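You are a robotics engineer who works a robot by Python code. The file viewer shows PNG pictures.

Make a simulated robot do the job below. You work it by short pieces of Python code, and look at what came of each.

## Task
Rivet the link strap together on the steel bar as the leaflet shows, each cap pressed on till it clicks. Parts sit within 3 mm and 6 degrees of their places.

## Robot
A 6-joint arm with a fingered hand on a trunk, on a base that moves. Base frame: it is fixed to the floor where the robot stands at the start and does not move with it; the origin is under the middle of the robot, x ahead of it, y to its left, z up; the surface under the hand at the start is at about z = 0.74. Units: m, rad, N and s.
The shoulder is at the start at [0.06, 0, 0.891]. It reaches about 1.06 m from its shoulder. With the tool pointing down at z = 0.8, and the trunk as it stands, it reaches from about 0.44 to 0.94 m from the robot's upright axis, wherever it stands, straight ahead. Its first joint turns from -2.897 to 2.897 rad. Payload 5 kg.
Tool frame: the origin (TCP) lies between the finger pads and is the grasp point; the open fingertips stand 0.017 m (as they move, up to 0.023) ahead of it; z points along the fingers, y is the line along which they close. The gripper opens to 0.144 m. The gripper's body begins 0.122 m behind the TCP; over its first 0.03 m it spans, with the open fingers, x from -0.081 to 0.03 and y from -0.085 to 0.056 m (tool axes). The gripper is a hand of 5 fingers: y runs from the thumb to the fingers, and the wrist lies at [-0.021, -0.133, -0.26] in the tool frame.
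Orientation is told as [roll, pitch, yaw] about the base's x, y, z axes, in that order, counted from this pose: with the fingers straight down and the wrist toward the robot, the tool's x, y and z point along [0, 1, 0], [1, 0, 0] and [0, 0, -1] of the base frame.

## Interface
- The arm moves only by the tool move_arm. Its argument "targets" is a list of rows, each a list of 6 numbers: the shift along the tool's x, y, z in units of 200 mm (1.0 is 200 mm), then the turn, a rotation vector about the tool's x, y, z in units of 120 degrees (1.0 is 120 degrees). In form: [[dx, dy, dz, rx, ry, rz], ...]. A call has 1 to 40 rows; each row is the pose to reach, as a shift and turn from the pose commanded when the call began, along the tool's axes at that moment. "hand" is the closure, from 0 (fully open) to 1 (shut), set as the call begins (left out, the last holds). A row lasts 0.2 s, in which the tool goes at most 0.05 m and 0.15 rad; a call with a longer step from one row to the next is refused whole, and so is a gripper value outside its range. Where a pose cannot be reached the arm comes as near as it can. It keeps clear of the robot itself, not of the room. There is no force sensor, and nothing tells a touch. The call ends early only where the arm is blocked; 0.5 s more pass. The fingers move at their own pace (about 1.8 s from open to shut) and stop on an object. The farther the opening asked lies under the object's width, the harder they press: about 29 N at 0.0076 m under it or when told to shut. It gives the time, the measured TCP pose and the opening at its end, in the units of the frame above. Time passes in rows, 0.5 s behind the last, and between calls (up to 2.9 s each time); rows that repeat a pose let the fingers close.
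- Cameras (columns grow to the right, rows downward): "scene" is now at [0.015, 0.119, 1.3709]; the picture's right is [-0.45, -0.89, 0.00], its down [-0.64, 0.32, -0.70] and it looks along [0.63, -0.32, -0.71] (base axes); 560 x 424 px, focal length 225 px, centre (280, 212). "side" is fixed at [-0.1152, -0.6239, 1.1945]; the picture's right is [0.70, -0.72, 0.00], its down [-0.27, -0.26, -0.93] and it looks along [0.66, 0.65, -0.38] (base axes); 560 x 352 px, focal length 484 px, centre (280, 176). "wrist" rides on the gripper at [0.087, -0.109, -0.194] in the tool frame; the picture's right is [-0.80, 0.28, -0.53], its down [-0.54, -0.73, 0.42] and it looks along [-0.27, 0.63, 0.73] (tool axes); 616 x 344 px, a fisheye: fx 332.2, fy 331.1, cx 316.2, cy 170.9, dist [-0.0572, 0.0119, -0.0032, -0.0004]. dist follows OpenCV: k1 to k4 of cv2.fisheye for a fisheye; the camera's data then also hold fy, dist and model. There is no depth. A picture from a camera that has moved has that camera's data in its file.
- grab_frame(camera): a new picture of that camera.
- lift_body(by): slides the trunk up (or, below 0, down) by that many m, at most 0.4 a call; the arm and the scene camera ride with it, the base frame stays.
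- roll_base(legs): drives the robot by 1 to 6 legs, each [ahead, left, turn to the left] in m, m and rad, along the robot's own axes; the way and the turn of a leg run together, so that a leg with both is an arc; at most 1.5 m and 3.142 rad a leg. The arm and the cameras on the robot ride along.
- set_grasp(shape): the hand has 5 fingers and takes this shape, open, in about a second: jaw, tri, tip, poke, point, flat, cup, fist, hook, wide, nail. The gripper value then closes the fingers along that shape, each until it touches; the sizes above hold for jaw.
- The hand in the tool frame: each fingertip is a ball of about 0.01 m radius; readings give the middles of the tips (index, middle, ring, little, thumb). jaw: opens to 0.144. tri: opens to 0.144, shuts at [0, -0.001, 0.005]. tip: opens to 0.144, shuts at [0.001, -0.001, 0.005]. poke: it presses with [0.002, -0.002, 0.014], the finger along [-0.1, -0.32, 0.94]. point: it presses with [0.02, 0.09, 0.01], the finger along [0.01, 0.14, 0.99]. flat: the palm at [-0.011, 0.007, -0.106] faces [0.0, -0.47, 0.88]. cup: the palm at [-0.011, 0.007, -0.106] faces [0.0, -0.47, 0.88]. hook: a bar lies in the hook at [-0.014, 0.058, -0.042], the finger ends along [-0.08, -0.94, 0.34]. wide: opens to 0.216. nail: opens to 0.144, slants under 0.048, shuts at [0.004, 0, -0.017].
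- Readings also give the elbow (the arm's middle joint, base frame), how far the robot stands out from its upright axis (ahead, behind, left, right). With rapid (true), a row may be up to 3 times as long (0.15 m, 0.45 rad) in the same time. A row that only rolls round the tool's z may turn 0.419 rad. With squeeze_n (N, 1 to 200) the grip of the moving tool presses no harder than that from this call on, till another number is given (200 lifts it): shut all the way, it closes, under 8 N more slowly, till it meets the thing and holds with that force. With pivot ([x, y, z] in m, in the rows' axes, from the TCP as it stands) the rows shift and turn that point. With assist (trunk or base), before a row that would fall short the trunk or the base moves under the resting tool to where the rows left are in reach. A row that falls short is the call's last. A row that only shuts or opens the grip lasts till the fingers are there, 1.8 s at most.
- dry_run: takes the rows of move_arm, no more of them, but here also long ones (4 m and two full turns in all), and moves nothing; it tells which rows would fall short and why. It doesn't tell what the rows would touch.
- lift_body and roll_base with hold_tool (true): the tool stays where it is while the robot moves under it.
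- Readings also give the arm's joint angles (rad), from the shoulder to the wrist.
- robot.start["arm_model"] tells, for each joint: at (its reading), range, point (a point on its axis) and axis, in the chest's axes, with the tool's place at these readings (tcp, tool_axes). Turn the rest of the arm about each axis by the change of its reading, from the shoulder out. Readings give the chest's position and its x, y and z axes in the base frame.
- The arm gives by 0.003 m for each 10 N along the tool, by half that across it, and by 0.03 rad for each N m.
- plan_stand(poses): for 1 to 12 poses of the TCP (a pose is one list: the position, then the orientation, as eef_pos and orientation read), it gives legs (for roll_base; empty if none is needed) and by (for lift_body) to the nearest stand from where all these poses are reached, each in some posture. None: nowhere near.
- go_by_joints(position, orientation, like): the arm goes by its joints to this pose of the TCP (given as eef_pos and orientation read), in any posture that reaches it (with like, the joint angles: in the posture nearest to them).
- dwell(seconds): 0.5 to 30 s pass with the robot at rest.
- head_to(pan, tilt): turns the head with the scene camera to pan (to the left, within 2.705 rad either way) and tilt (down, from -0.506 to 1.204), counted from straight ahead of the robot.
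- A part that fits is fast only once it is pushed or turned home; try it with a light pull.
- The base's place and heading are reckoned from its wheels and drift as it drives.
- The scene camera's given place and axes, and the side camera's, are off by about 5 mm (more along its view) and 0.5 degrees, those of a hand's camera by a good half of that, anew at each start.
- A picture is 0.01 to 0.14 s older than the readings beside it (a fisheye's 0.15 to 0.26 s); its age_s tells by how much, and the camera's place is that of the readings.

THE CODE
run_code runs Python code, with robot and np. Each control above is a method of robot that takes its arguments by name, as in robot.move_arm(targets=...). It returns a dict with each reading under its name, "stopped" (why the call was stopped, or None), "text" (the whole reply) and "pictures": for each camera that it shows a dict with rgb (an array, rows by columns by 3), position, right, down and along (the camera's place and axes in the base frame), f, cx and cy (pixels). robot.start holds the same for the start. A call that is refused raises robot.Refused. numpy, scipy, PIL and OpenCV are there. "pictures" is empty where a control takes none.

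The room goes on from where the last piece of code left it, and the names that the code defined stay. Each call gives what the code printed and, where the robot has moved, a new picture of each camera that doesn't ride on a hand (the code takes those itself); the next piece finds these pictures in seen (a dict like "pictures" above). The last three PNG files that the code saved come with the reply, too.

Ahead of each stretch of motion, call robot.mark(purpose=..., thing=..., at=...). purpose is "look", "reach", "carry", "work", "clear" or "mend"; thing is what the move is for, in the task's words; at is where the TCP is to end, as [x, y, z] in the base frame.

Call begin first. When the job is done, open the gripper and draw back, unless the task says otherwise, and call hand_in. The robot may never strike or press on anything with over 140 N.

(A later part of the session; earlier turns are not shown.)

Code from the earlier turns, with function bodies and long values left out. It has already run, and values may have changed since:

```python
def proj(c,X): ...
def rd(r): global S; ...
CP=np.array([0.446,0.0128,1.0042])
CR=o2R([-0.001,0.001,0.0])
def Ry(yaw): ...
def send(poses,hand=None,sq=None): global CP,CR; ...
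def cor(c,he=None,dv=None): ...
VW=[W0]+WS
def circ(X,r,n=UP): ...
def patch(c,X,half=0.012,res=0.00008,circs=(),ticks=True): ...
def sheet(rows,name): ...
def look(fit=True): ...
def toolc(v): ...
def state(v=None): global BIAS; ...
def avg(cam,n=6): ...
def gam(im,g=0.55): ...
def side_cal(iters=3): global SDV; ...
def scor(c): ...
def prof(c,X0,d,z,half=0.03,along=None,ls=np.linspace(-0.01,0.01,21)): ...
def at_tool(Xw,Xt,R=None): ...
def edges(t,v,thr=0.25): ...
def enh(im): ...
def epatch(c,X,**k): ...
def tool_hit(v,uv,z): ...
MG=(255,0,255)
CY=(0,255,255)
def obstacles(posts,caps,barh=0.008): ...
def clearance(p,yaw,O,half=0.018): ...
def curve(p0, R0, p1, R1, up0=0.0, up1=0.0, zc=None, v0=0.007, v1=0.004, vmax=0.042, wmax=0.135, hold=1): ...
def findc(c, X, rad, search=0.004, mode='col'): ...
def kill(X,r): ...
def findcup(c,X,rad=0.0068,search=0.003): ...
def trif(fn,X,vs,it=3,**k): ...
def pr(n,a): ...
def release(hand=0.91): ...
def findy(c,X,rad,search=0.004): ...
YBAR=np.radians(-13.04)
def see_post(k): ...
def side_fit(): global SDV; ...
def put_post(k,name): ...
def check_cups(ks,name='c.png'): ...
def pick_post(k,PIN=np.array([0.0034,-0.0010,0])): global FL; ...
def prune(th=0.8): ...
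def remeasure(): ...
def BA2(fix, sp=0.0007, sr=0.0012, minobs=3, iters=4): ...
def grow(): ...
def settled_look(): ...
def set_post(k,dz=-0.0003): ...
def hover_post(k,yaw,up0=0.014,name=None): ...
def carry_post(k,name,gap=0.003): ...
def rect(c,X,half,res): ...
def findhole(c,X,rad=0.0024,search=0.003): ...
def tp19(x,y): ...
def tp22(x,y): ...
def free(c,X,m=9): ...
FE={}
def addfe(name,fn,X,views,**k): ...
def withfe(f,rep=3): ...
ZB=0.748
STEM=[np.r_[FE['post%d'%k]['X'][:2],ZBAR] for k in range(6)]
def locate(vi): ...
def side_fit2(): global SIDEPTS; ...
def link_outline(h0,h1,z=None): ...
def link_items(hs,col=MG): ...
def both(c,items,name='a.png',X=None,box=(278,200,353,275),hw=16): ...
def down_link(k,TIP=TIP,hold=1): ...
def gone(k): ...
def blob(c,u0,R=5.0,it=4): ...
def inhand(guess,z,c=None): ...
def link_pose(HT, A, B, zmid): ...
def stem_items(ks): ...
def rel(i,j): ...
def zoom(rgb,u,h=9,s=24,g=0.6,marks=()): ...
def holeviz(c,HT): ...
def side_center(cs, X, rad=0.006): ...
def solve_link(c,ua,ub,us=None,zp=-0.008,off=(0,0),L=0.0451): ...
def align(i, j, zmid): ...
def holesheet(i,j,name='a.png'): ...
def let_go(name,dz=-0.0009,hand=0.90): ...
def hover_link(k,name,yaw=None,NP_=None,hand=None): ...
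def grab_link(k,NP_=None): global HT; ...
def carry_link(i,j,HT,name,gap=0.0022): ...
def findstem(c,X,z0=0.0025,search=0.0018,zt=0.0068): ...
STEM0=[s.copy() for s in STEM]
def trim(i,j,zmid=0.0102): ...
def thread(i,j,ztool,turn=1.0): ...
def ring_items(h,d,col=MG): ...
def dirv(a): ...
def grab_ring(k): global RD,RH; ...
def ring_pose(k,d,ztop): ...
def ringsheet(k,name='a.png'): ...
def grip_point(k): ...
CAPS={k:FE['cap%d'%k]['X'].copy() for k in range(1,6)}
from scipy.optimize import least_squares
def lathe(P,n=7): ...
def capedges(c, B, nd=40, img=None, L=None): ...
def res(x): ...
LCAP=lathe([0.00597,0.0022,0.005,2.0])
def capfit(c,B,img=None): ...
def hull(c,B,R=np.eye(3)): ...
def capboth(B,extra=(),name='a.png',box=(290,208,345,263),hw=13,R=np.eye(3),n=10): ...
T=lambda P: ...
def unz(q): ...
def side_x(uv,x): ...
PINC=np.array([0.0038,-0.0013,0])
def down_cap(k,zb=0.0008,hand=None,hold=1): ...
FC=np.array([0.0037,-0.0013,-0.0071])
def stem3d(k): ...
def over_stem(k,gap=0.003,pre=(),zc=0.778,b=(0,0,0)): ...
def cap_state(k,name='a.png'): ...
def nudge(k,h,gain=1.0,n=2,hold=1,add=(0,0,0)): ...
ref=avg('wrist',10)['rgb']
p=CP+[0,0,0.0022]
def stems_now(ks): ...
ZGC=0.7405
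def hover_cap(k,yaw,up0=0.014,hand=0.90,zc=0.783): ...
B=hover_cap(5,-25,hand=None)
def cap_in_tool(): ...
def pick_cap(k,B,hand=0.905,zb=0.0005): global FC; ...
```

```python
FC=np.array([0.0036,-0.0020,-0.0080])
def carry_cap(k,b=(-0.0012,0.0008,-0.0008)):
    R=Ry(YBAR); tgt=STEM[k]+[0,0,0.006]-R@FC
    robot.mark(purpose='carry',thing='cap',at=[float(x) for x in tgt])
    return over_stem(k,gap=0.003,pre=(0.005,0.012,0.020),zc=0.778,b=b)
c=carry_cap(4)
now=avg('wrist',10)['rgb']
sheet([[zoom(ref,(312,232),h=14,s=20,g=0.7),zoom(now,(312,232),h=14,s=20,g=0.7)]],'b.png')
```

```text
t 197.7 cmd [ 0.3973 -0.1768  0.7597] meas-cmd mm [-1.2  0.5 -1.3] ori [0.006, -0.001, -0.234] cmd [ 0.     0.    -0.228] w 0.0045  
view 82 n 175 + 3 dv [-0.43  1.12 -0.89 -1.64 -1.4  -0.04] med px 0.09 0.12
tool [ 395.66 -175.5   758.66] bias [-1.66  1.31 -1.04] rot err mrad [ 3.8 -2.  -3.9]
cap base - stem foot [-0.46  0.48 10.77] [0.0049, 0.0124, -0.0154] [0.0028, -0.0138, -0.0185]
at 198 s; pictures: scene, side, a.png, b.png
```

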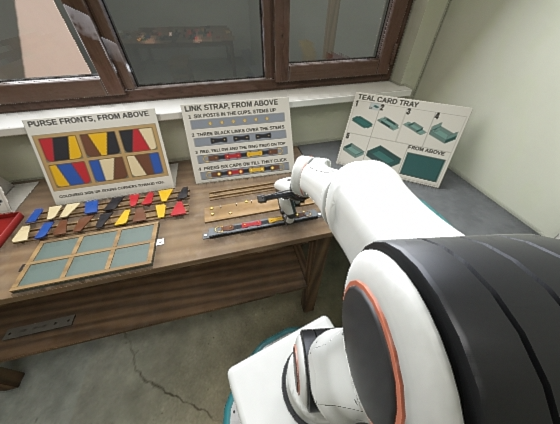

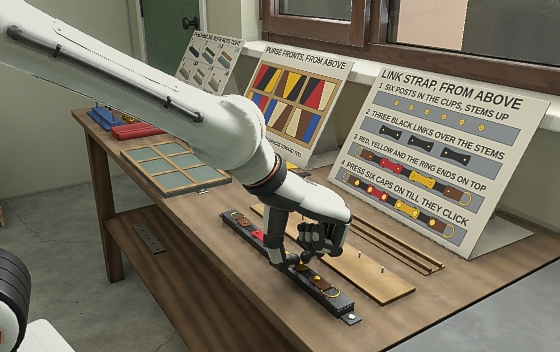

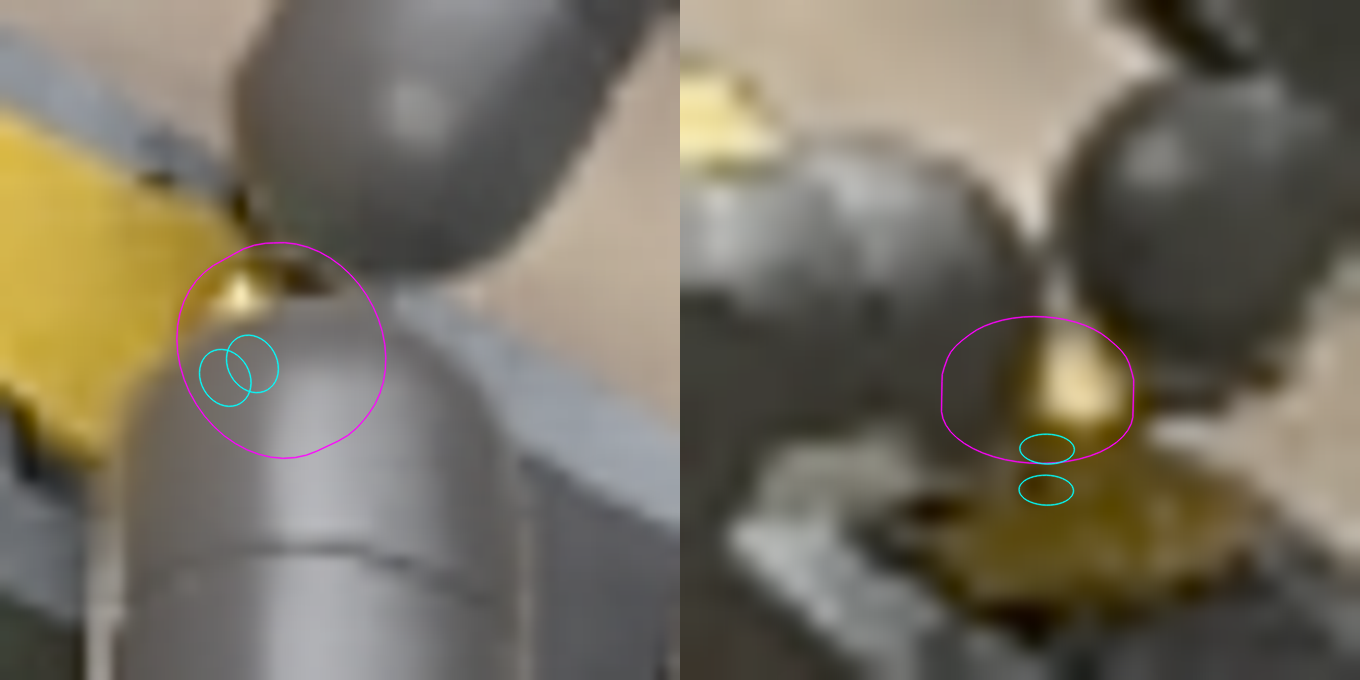

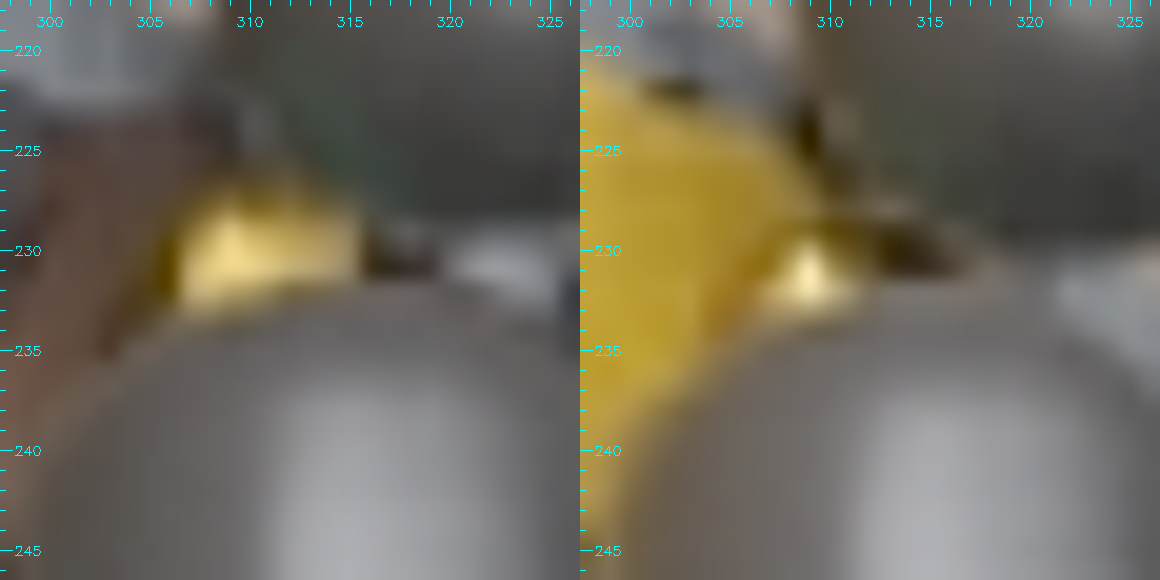

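```python
FC=np.array([0.0028,-0.0021,-0.0076]); ref2=now
nudge(4,0.0050,gain=0.6,n=4,hold=2); c=cap_state(4)
now=avg('wrist',10)['rgb']
sheet([[zoom(ref2,(312,232),h=14,s=20,g=0.7),zoom(now,(312,232),h=14,s=20,g=0.7)]],'b.png')
```

```text
step [ 0.44  0.16 -5.37]
t 199.0 cmd [ 0.3978 -0.1766  0.7543] meas-cmd mm [-0.4 -0.7  0.7] ori [0.006, -0.003, -0.234] cmd [ 0.     0.    -0.228] w 0.0052  
view 83 n 166 + 3 dv [-0.07  0.3  -0.9   0.6   1.09 -0.69] med px 0.11 0.12
tool [ 396.9  -176.68  753.92] bias [-0.86 -0.05 -0.42] rot err mrad [ 3.9 -2.9 -3.8]
cap base - stem foot [ 0.49 -1.46  5.62] [0.0048, 0.0112, -0.0161] [0.0028, -0.0138, -0.0185]
at 200 s; pictures: scene, side, a.png, b.png
```

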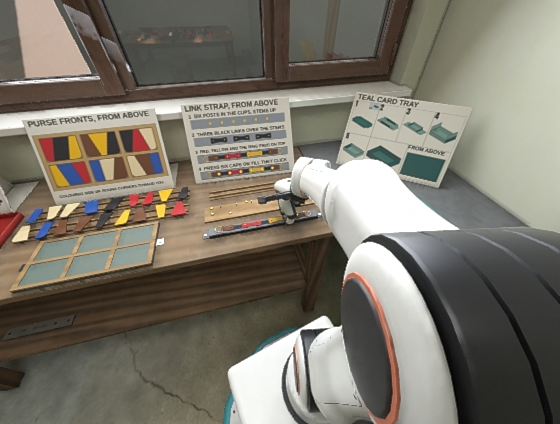

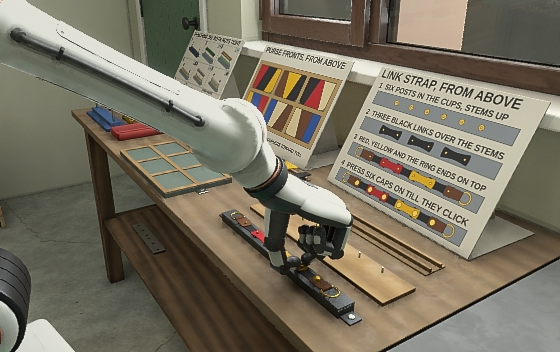

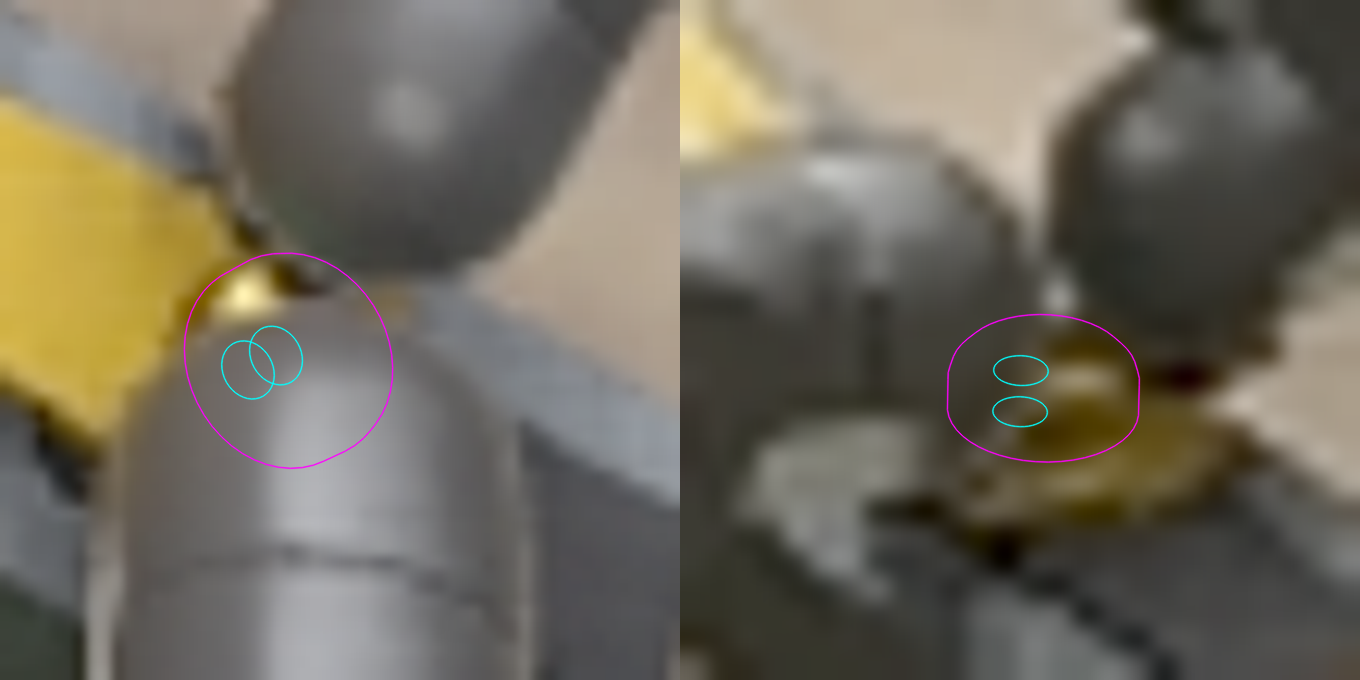

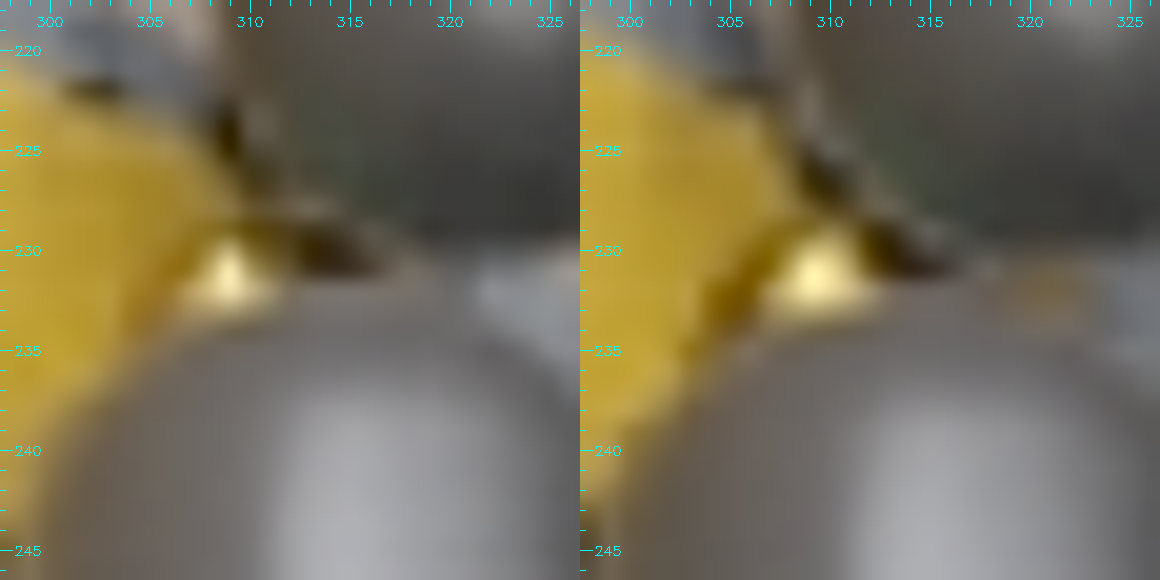

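```python
def drop_cap(k,dz=0.0003,hand=0.885):
    robot.mark(purpose='clear',thing='cap',at=[float(CP[0]),float(CP[1]),0.775])
    p=CP+[0,0,dz]; send([(p,CR)]*3,hand=hand)
    c=settled_look(); tp,tR=state(); capboth(STEM[k]+[0,0,0.006],extra=stem3d(k),n=16)
drop_cap(4); o=stems_now((3,2,1))
```

```text
t 201.7 cmd [ 0.3978 -0.1766  0.7546] meas-cmd mm [ 0.3 -0.5 -1.9] ori [0.006, -0.001, -0.234] cmd [ 0.     0.    -0.228] w 0.0175  
view 84 n 161 + 3 dv [-0.02  0.93 -0.23 -0.14  0.37  0.08] med px 0.11 0.11
tool [ 396.27 -176.66  753.05] bias [-1.48 -0.02 -1.59] rot err mrad [ 4.5 -2.2 -4.1]
stem 4 [-0.04  0.22  0.  ]
stem 3 [-0.24  0.05  0.  ]
stem 2 [-0.78 -0.18  0.  ]
at 202 s; pictures: scene, side, a.png, b.png
```

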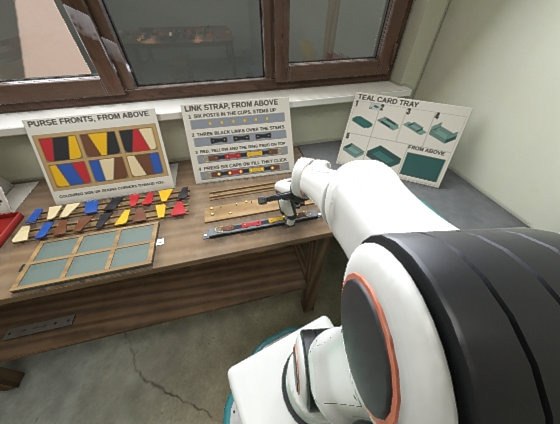

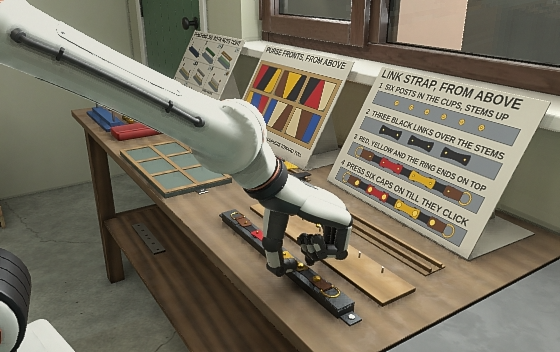

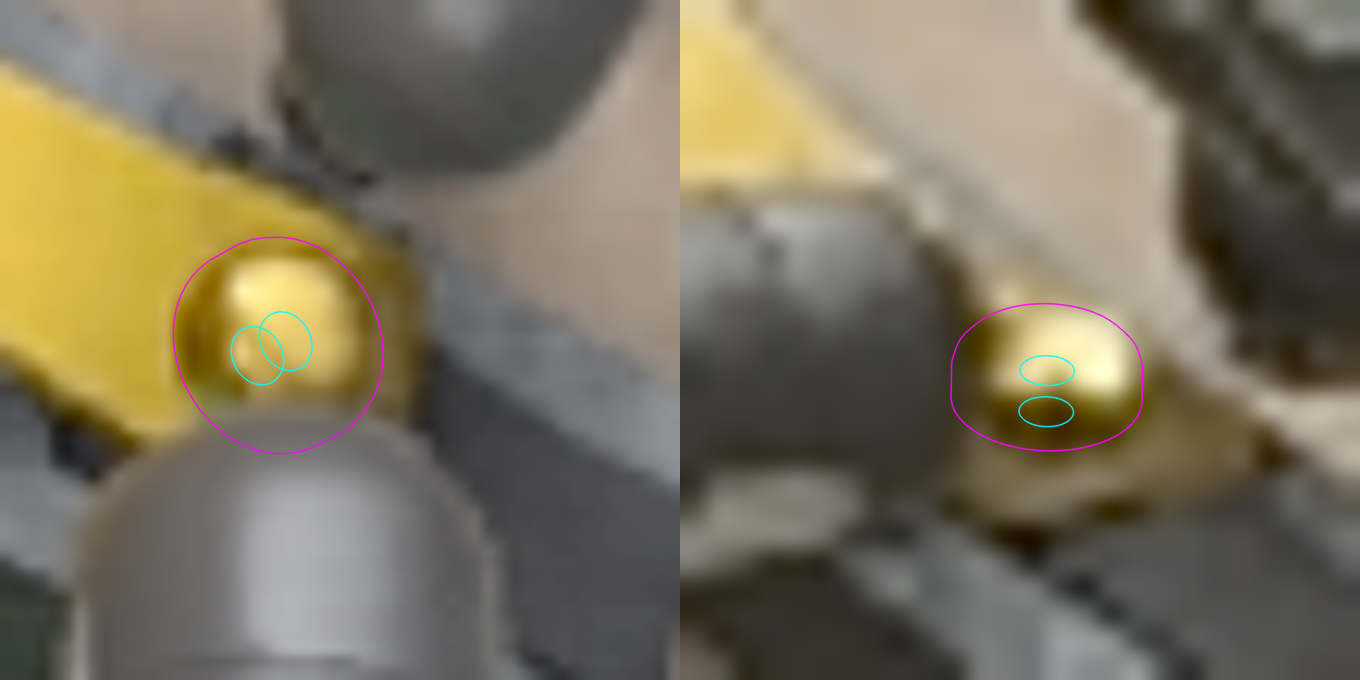

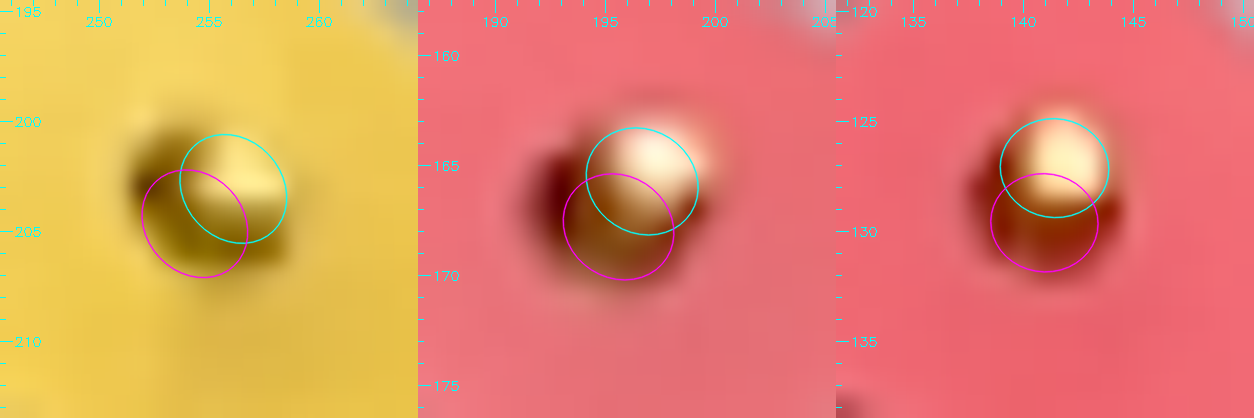

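```python
tl=[]
for k,i in ((4,39),(4,33),(1,17),(1,39),(2,17),(3,17)):
    cc=cor(VW[i]); tl.append(patch(cc,np.r_[CAPS[k][:2],0.7485],half=0.035,res=0.00016,circs=(0.006,0.012)))
sheet([tl[:3],tl[3:]],'a.png')
for k,others in ((4,(1,2,3)),(3,(1,2)),(2,(1,)),(1,())):
    O=obstacles([],[CAPS[j][:2] for j in others])
    print(k,[(y,float(round(clearance(CAPS[k][:2],np.radians(y),O)*1000,1))) for y in (-100,-80,-70,-60,-45,-35,-25,-13,0,15,30,45,55,70)])
```

```text
4 [(-100, -3.0), (-80, -6.9), (-70, -0.7), (-60, 5.8), (-45, 10.4), (-35, 8.5), (-25, 6.6), (-13, 4.2), (0, 1.2), (15, -3.1), (30, -7.8), (45, -10.5), (55, -7.9), (70, -3.2)]
3 [(-100, 5.5), (-80, 10.8), (-70, 4.8), (-60, -1.6), (-45, -6.2), (-35, -1.2), (-25, 5.2), (-13, 4.6), (0, 5.6), (15, 1.9), (30, -5.4), (45, 1.5), (55, 8.5), (70, 6.4)]
2 [(-100, 11.3), (-80, -0.2), (-70, -5.5), (-60, -6.1), (-45, 1.8), (-35, 1.8), (-25, -0.9), (-13, -2.4), (0, -2.1), (15, 1.1), (30, 5.7), (45, 10.3), (55, 13.2), (70, 15.0)]
1 [(-100, -3.2), (-80, 6.9), (-70, 11.3), (-60, 15.1), (-45, 19.2), (-35, 21.2), (-25, 22.7), (-13, 20.4), (0, 17.8), (15, 13.1), (30, 6.9), (45, -0.6), (55, -5.8), (70, -9.1)]
at 202 s; pictures: a.png
```

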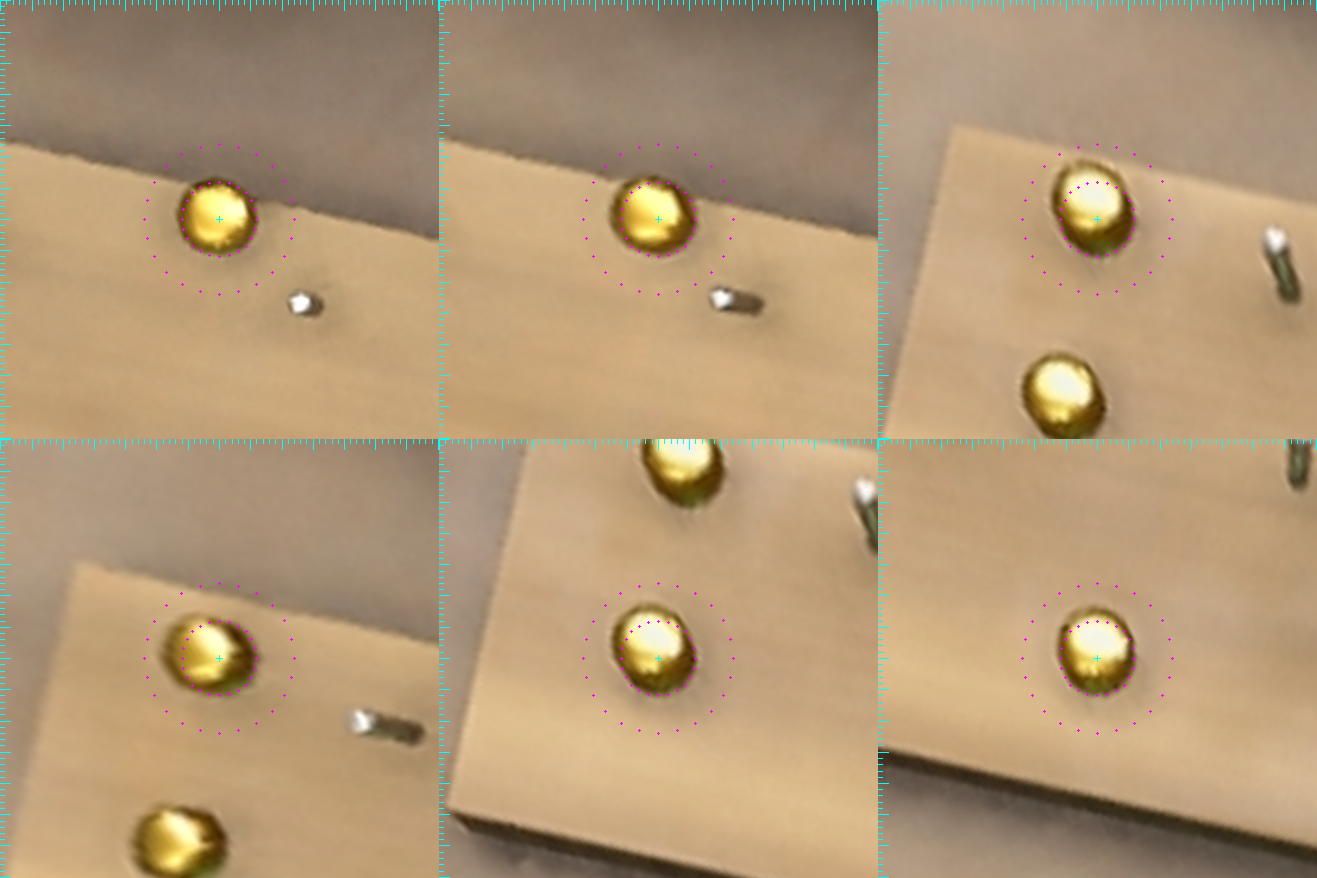

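```python
STEM[3]=STEM[3]+[0,0.0001,0]; STEM[2]=STEM[2]+[-0.0001,0,0]; STEM[1]=STEM[1]+[-0.0004,-0.0001,0]
ZGC=0.7416
B=hover_cap(4,-20,hand=None,zc=0.787)
```

```text
t 204.0 cmd [ 0.541  -0.0961  0.7726] meas-cmd mm [-0.4  1.7 -2.6] ori [-0.002, 0.003, -0.35] cmd [ 0.     0.    -0.349] w 0.0175  
view 85 n 297 + 3 dv [ 0.32  0.4  -0.89 -2.62  3.62  1.01] med px 0.09 0.43
tool [539.6  -94.69 769.79] bias [-1.36  1.44 -2.81] rot err mrad [-3.6  4.6 -0.1]
cap found - map [ 0.39 -0.13  0.  ] 37 0.24
at 204 s; pictures: scene, side, a.png
```

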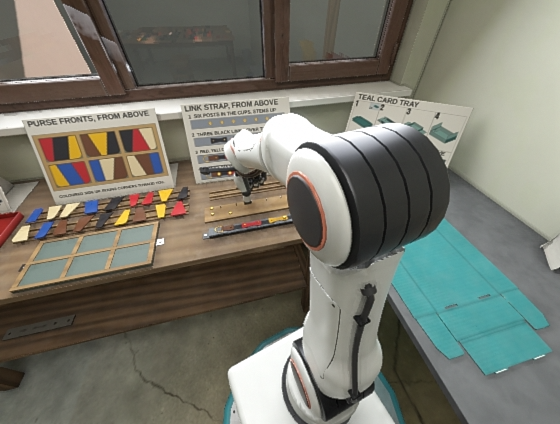

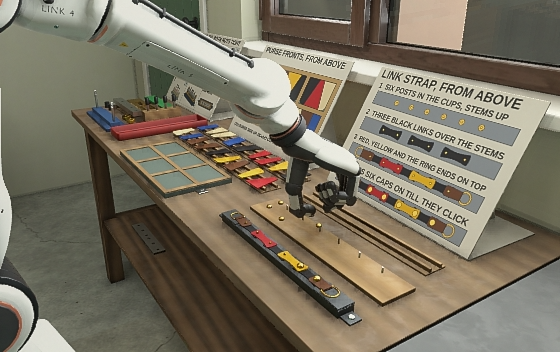

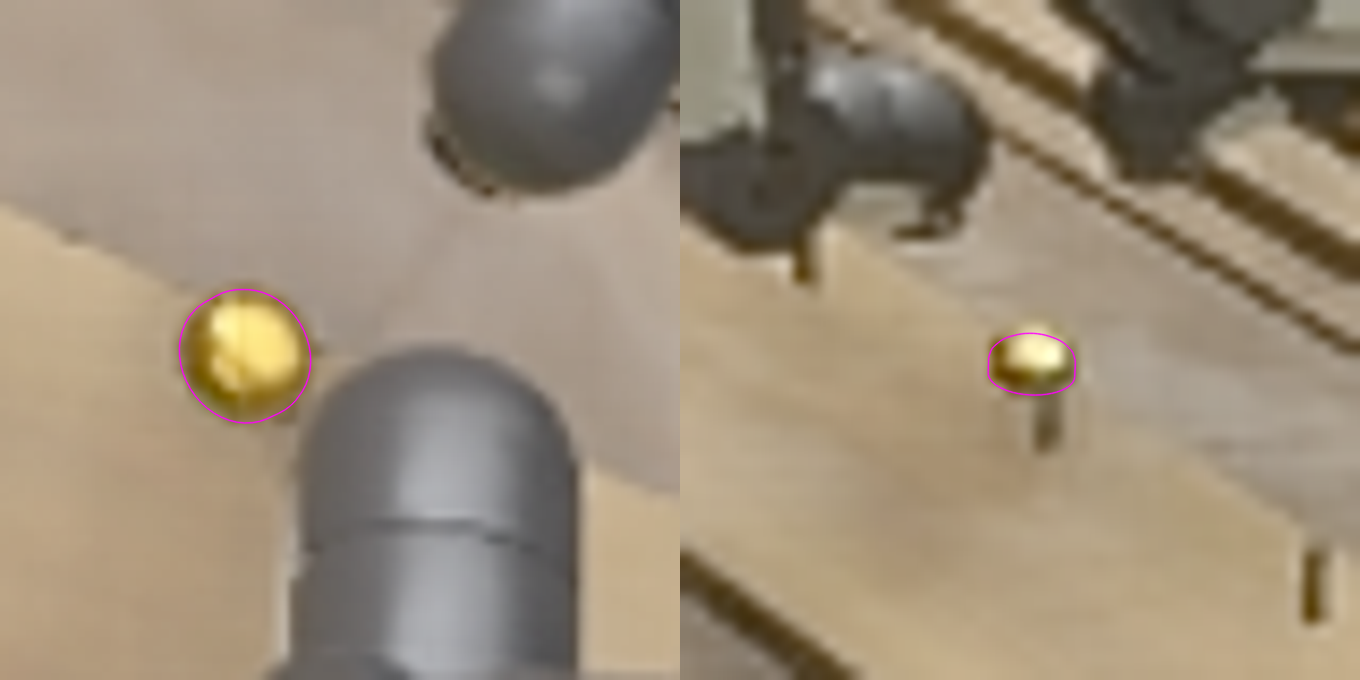

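```python
CAPS[4][:2]=B[:2]; down_cap(4,zb=0.0015,hand=0.905,hold=2); print(S['fingertips'][0],S['fingertips'][4])
c=settled_look(); tp,tR=state(); print(np.round(tR.T@(B+[0,0,0.0007]-tp)*1000,2)); capboth(B+[0,0,0.0007],hw=17,box=(285,198,350,263))
```

```text
tool [539.6  -94.69 769.79] bias [-1.36  1.44 -2.81] rot err mrad [-3.6  4.6 -0.1]
t 205.3 cmd [ 0.5437 -0.0949  0.7429] meas-cmd mm [-0.6 -0.1 -2. ] ori [-0.002, 0.003, -0.35] cmd [ 0.     0.    -0.349] w 0.0127  
[0.0044, 0.0173, -0.0147] [0.0031, -0.0176, -0.0173]
view 86 n 259 + 3 dv [ 0.5   0.01 -0.91 -1.18  0.36  0.08] med px 0.1 0.55
tool [543.18 -94.69 741.52] bias [-0.56  0.19 -1.39] rot err mrad [-1.9  3.9 -0.4]
[ 4.67 -2.5  -7.19]
at 205 s; pictures: scene, side, a.png
```

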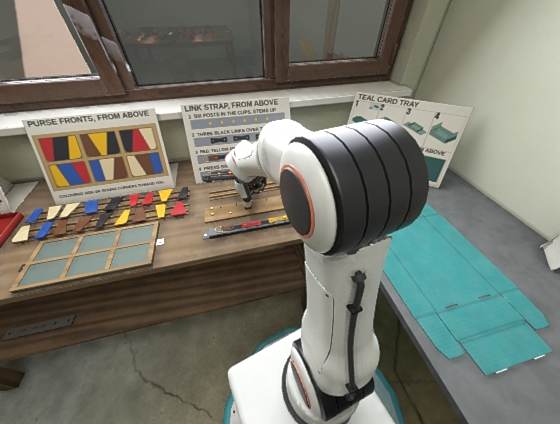

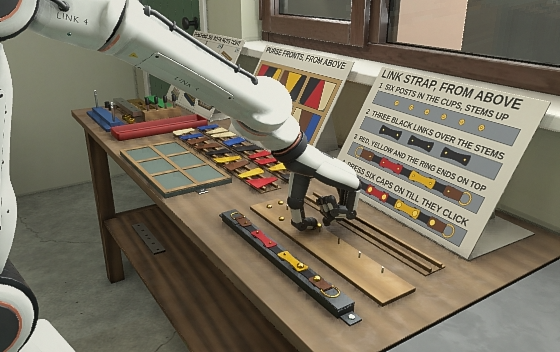

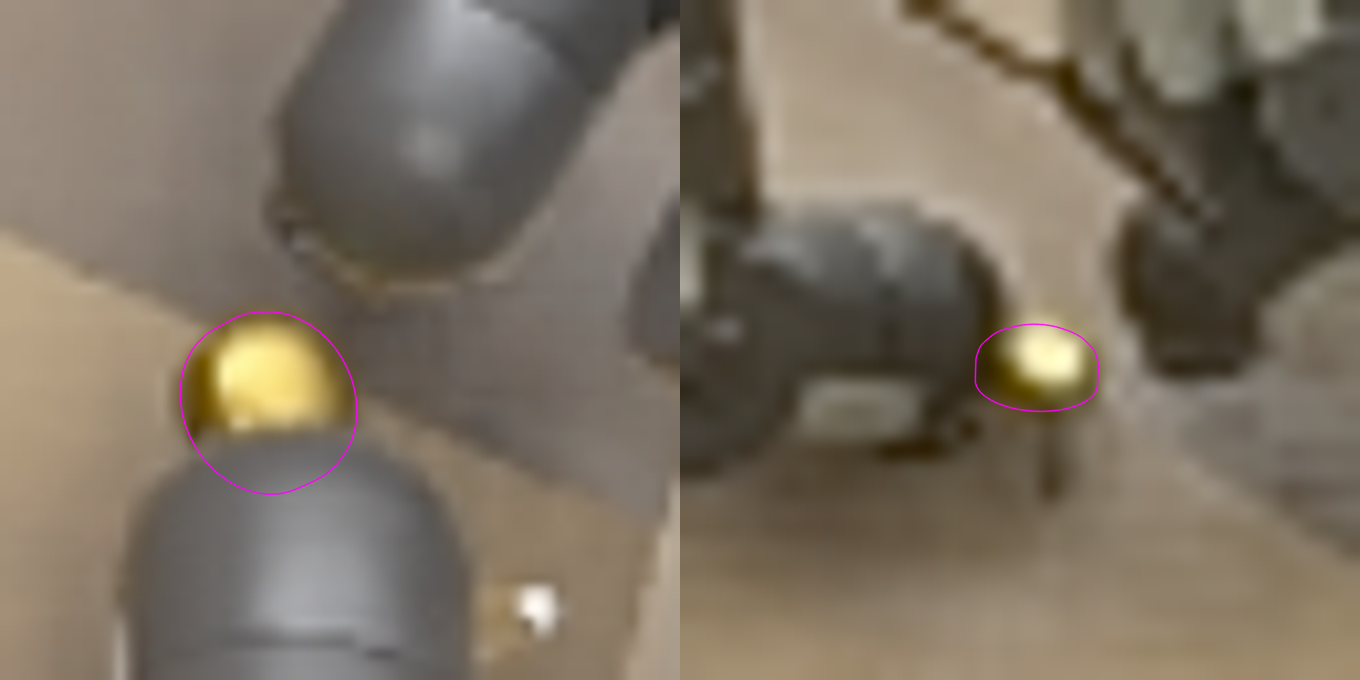

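```python
r=send([(CP+CR@np.array([0.0007,-0.0010,0]),CR)],hand=1.0,sq=5); print(r['fingertips'][0],r['fingertips'][4])
kill(B,0.012); FE['cap4']['gone']=True
c=look(); tp,tR=state(); F=tR.T@(B+[0,0,0.0007]-tp); print(np.round(F*1000,2)); FC=np.array([F[0],-0.0018,F[2]]); capboth(tp+tR@FC)
```

```text
t 206.0 cmd [ 0.543  -0.0939  0.7429] meas-cmd mm [ 0.8 -0.1 -0.3] ori [-0.001, 0.002, -0.35] cmd [ 0.     0.    -0.349] w 0.0013  
[0.0048, 0.0121, -0.0141] [0.0035, -0.0138, -0.0177]
view 87 n 261 + 3 dv [-0.7  -0.49 -0.74 -1.05  1.12 -0.67] med px 0.09 0.65
tool [543.11 -94.02 741.36] bias [ 0.08 -0.14 -1.56] rot err mrad [-3.2  2.3 -0.1]
[ 4.06 -2.2  -7.36]
at 206 s; pictures: scene, side, a.png
```

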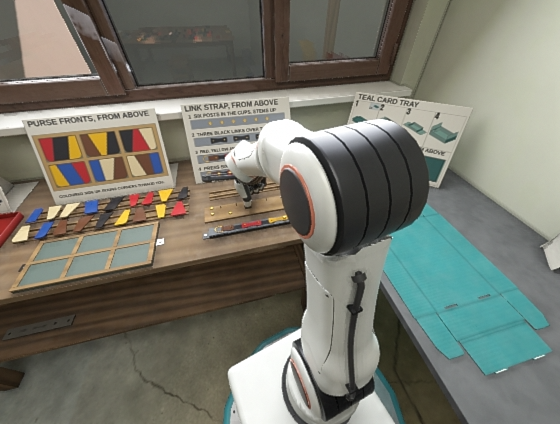

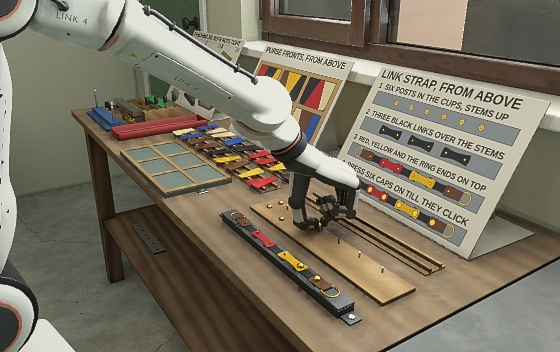

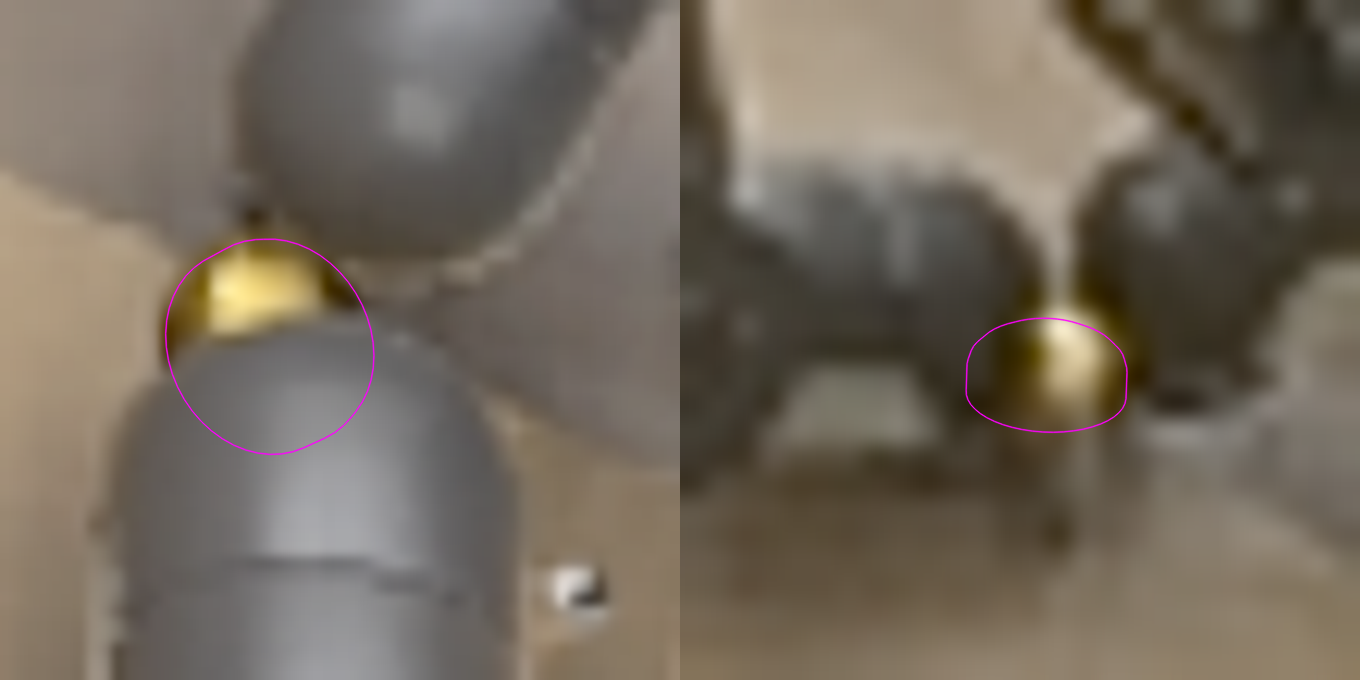

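```python
FC=np.array([0.0043,-0.0020,-0.0080])
c=carry_cap(3)
now=avg('wrist',10)['rgb']
sheet([[zoom(ref,(312,232),h=14,s=20,g=0.7),zoom(now,(312,232),h=14,s=20,g=0.7)]],'b.png')
```

```text
t 209.2 cmd [ 0.4059 -0.1338  0.7597] meas-cmd mm [0.7 1.1 1.9] ori [0.002, 0.002, -0.232] cmd [ 0.     0.    -0.228] w 0.0015  
view 88 n 197 + 3 dv [-0.89  0.71  0.11  0.48  0.17 -0.09] med px 0.06 0.31
tool [ 405.26 -132.84  761.52] bias [-0.62  0.98  1.82] rot err mrad [ 1.3  2.6 -2.3]
cap base - stem foot [ 0.61  0.17 13.63] [0.0047, 0.0102, -0.0145] [0.0027, -0.0147, -0.017]
at 209 s; pictures: scene, side, a.png, b.png
```

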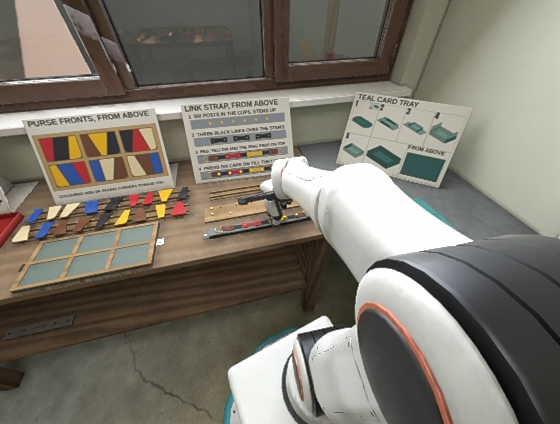

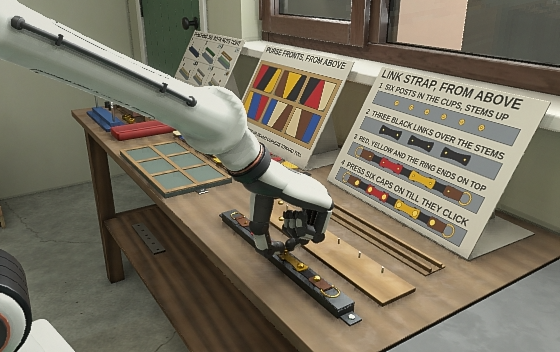

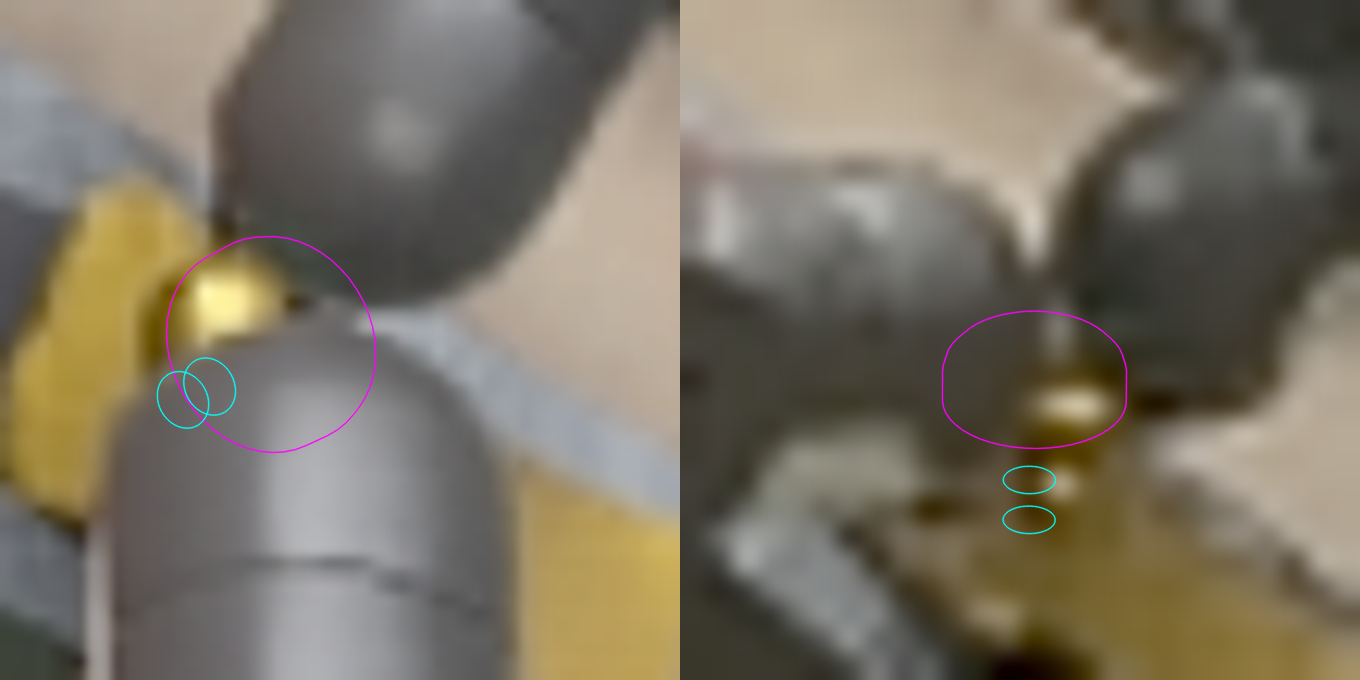

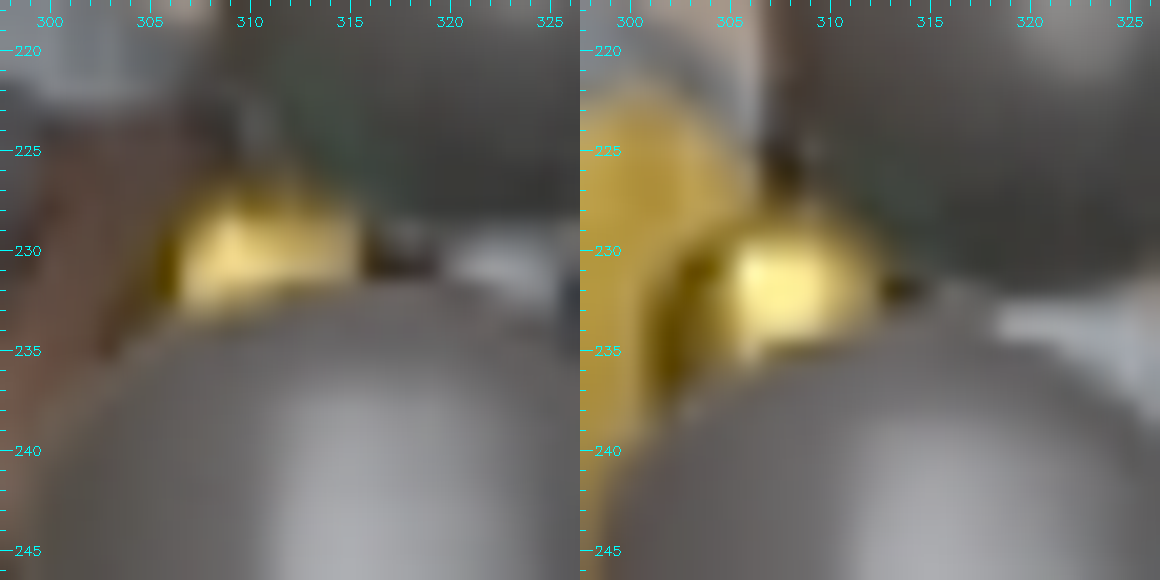

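```python
FC=np.array([0.00466,-0.0026,-0.00575]); ref2=now
p0=CP.copy(); d=np.array([-0.0001,-0.0002,-0.0020])
send([(p0+d*[1,1,0.5],CR),(p0+d,CR),(p0+d,CR),(p0+d,CR)]); c=cap_state(3)
now=avg('wrist',10)['rgb']
sheet([[zoom(ref2,(312,232),h=14,s=20,g=0.7),zoom(now,(312,232),h=14,s=20,g=0.7)]],'b.png')
```

```text
t 210.3 cmd [ 0.4058 -0.134   0.7577] meas-cmd mm [0.1 0.2 1.1] ori [0.002, 0.002, -0.232] cmd [ 0.     0.    -0.228] w 0.0015  
view 89 n 197 + 3 dv [ 0.59 -0.01 -0.96  0.19 -0.59 -1.72] med px 0.08 0.08
tool [ 405.08 -134.48  757.67] bias [-0.71 -0.46 -0.03] rot err mrad [ 1.1  2.6 -2. ]
cap base - stem foot [-0.08 -0.98  7.53] [0.0047, 0.0102, -0.0145] [0.0027, -0.0147, -0.017]
at 210 s; pictures: scene, side, a.png, b.png
```

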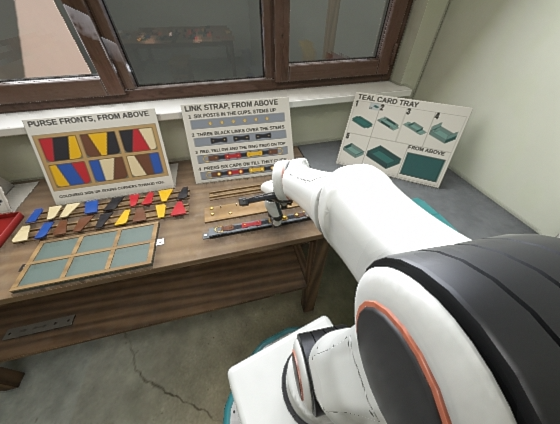

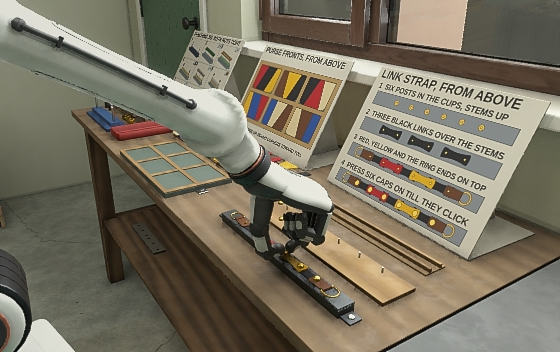

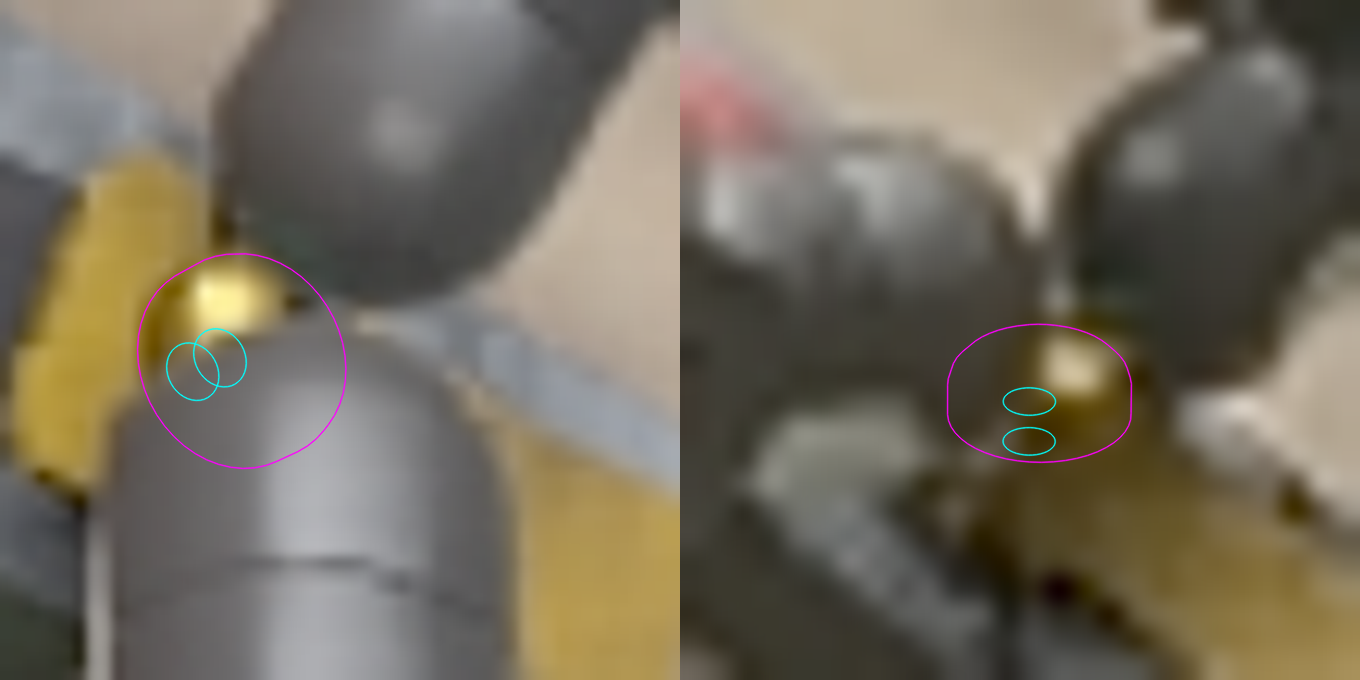

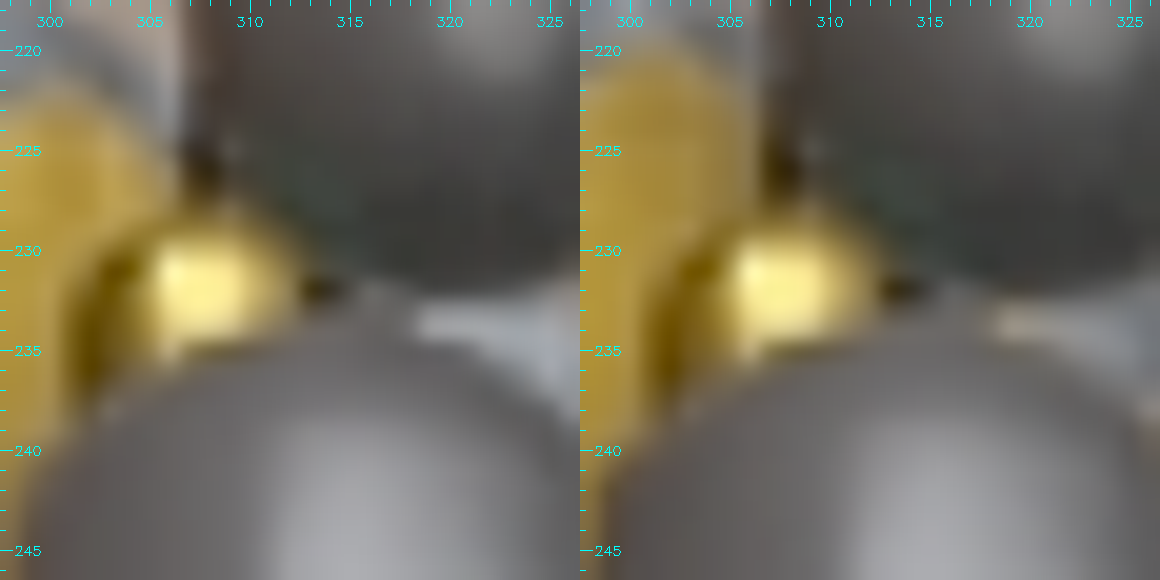

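```python
p0=CP.copy(); d=np.array([0.0002,0.0008,-0.0028])
send([(p0+d*[1,1,0.0],CR),(p0+d*[1,1,0.35],CR),(p0+d*[1,1,0.7],CR),(p0+d,CR),(p0+d,CR)]); c=cap_state(3)
now=avg('wrist',10)['rgb']
sheet([[zoom(ref2,(312,232),h=14,s=20,g=0.7),zoom(now,(312,232),h=14,s=20,g=0.7)]],'b.png')
```

```text
t 211.5 cmd [ 0.406  -0.1332  0.7549] meas-cmd mm [ 2.4 -0.3  0.4] ori [0.002, 0.001, -0.232] cmd [ 0.     0.    -0.228] w 0.0016  
view 90 n 196 + 3 dv [-0.01 -0.12 -0.56  0.97  0.18  0.2 ] med px 0.07 0.03
tool [ 406.6  -132.58  755.53] bias [0.61 0.64 0.63] rot err mrad [ 0.8  1.2 -2.5]
cap base - stem foot [1.43 0.92 5.38] [0.0047, 0.0102, -0.0145] [0.0027, -0.0147, -0.017]
at 212 s; pictures: scene, side, a.png, b.png
```

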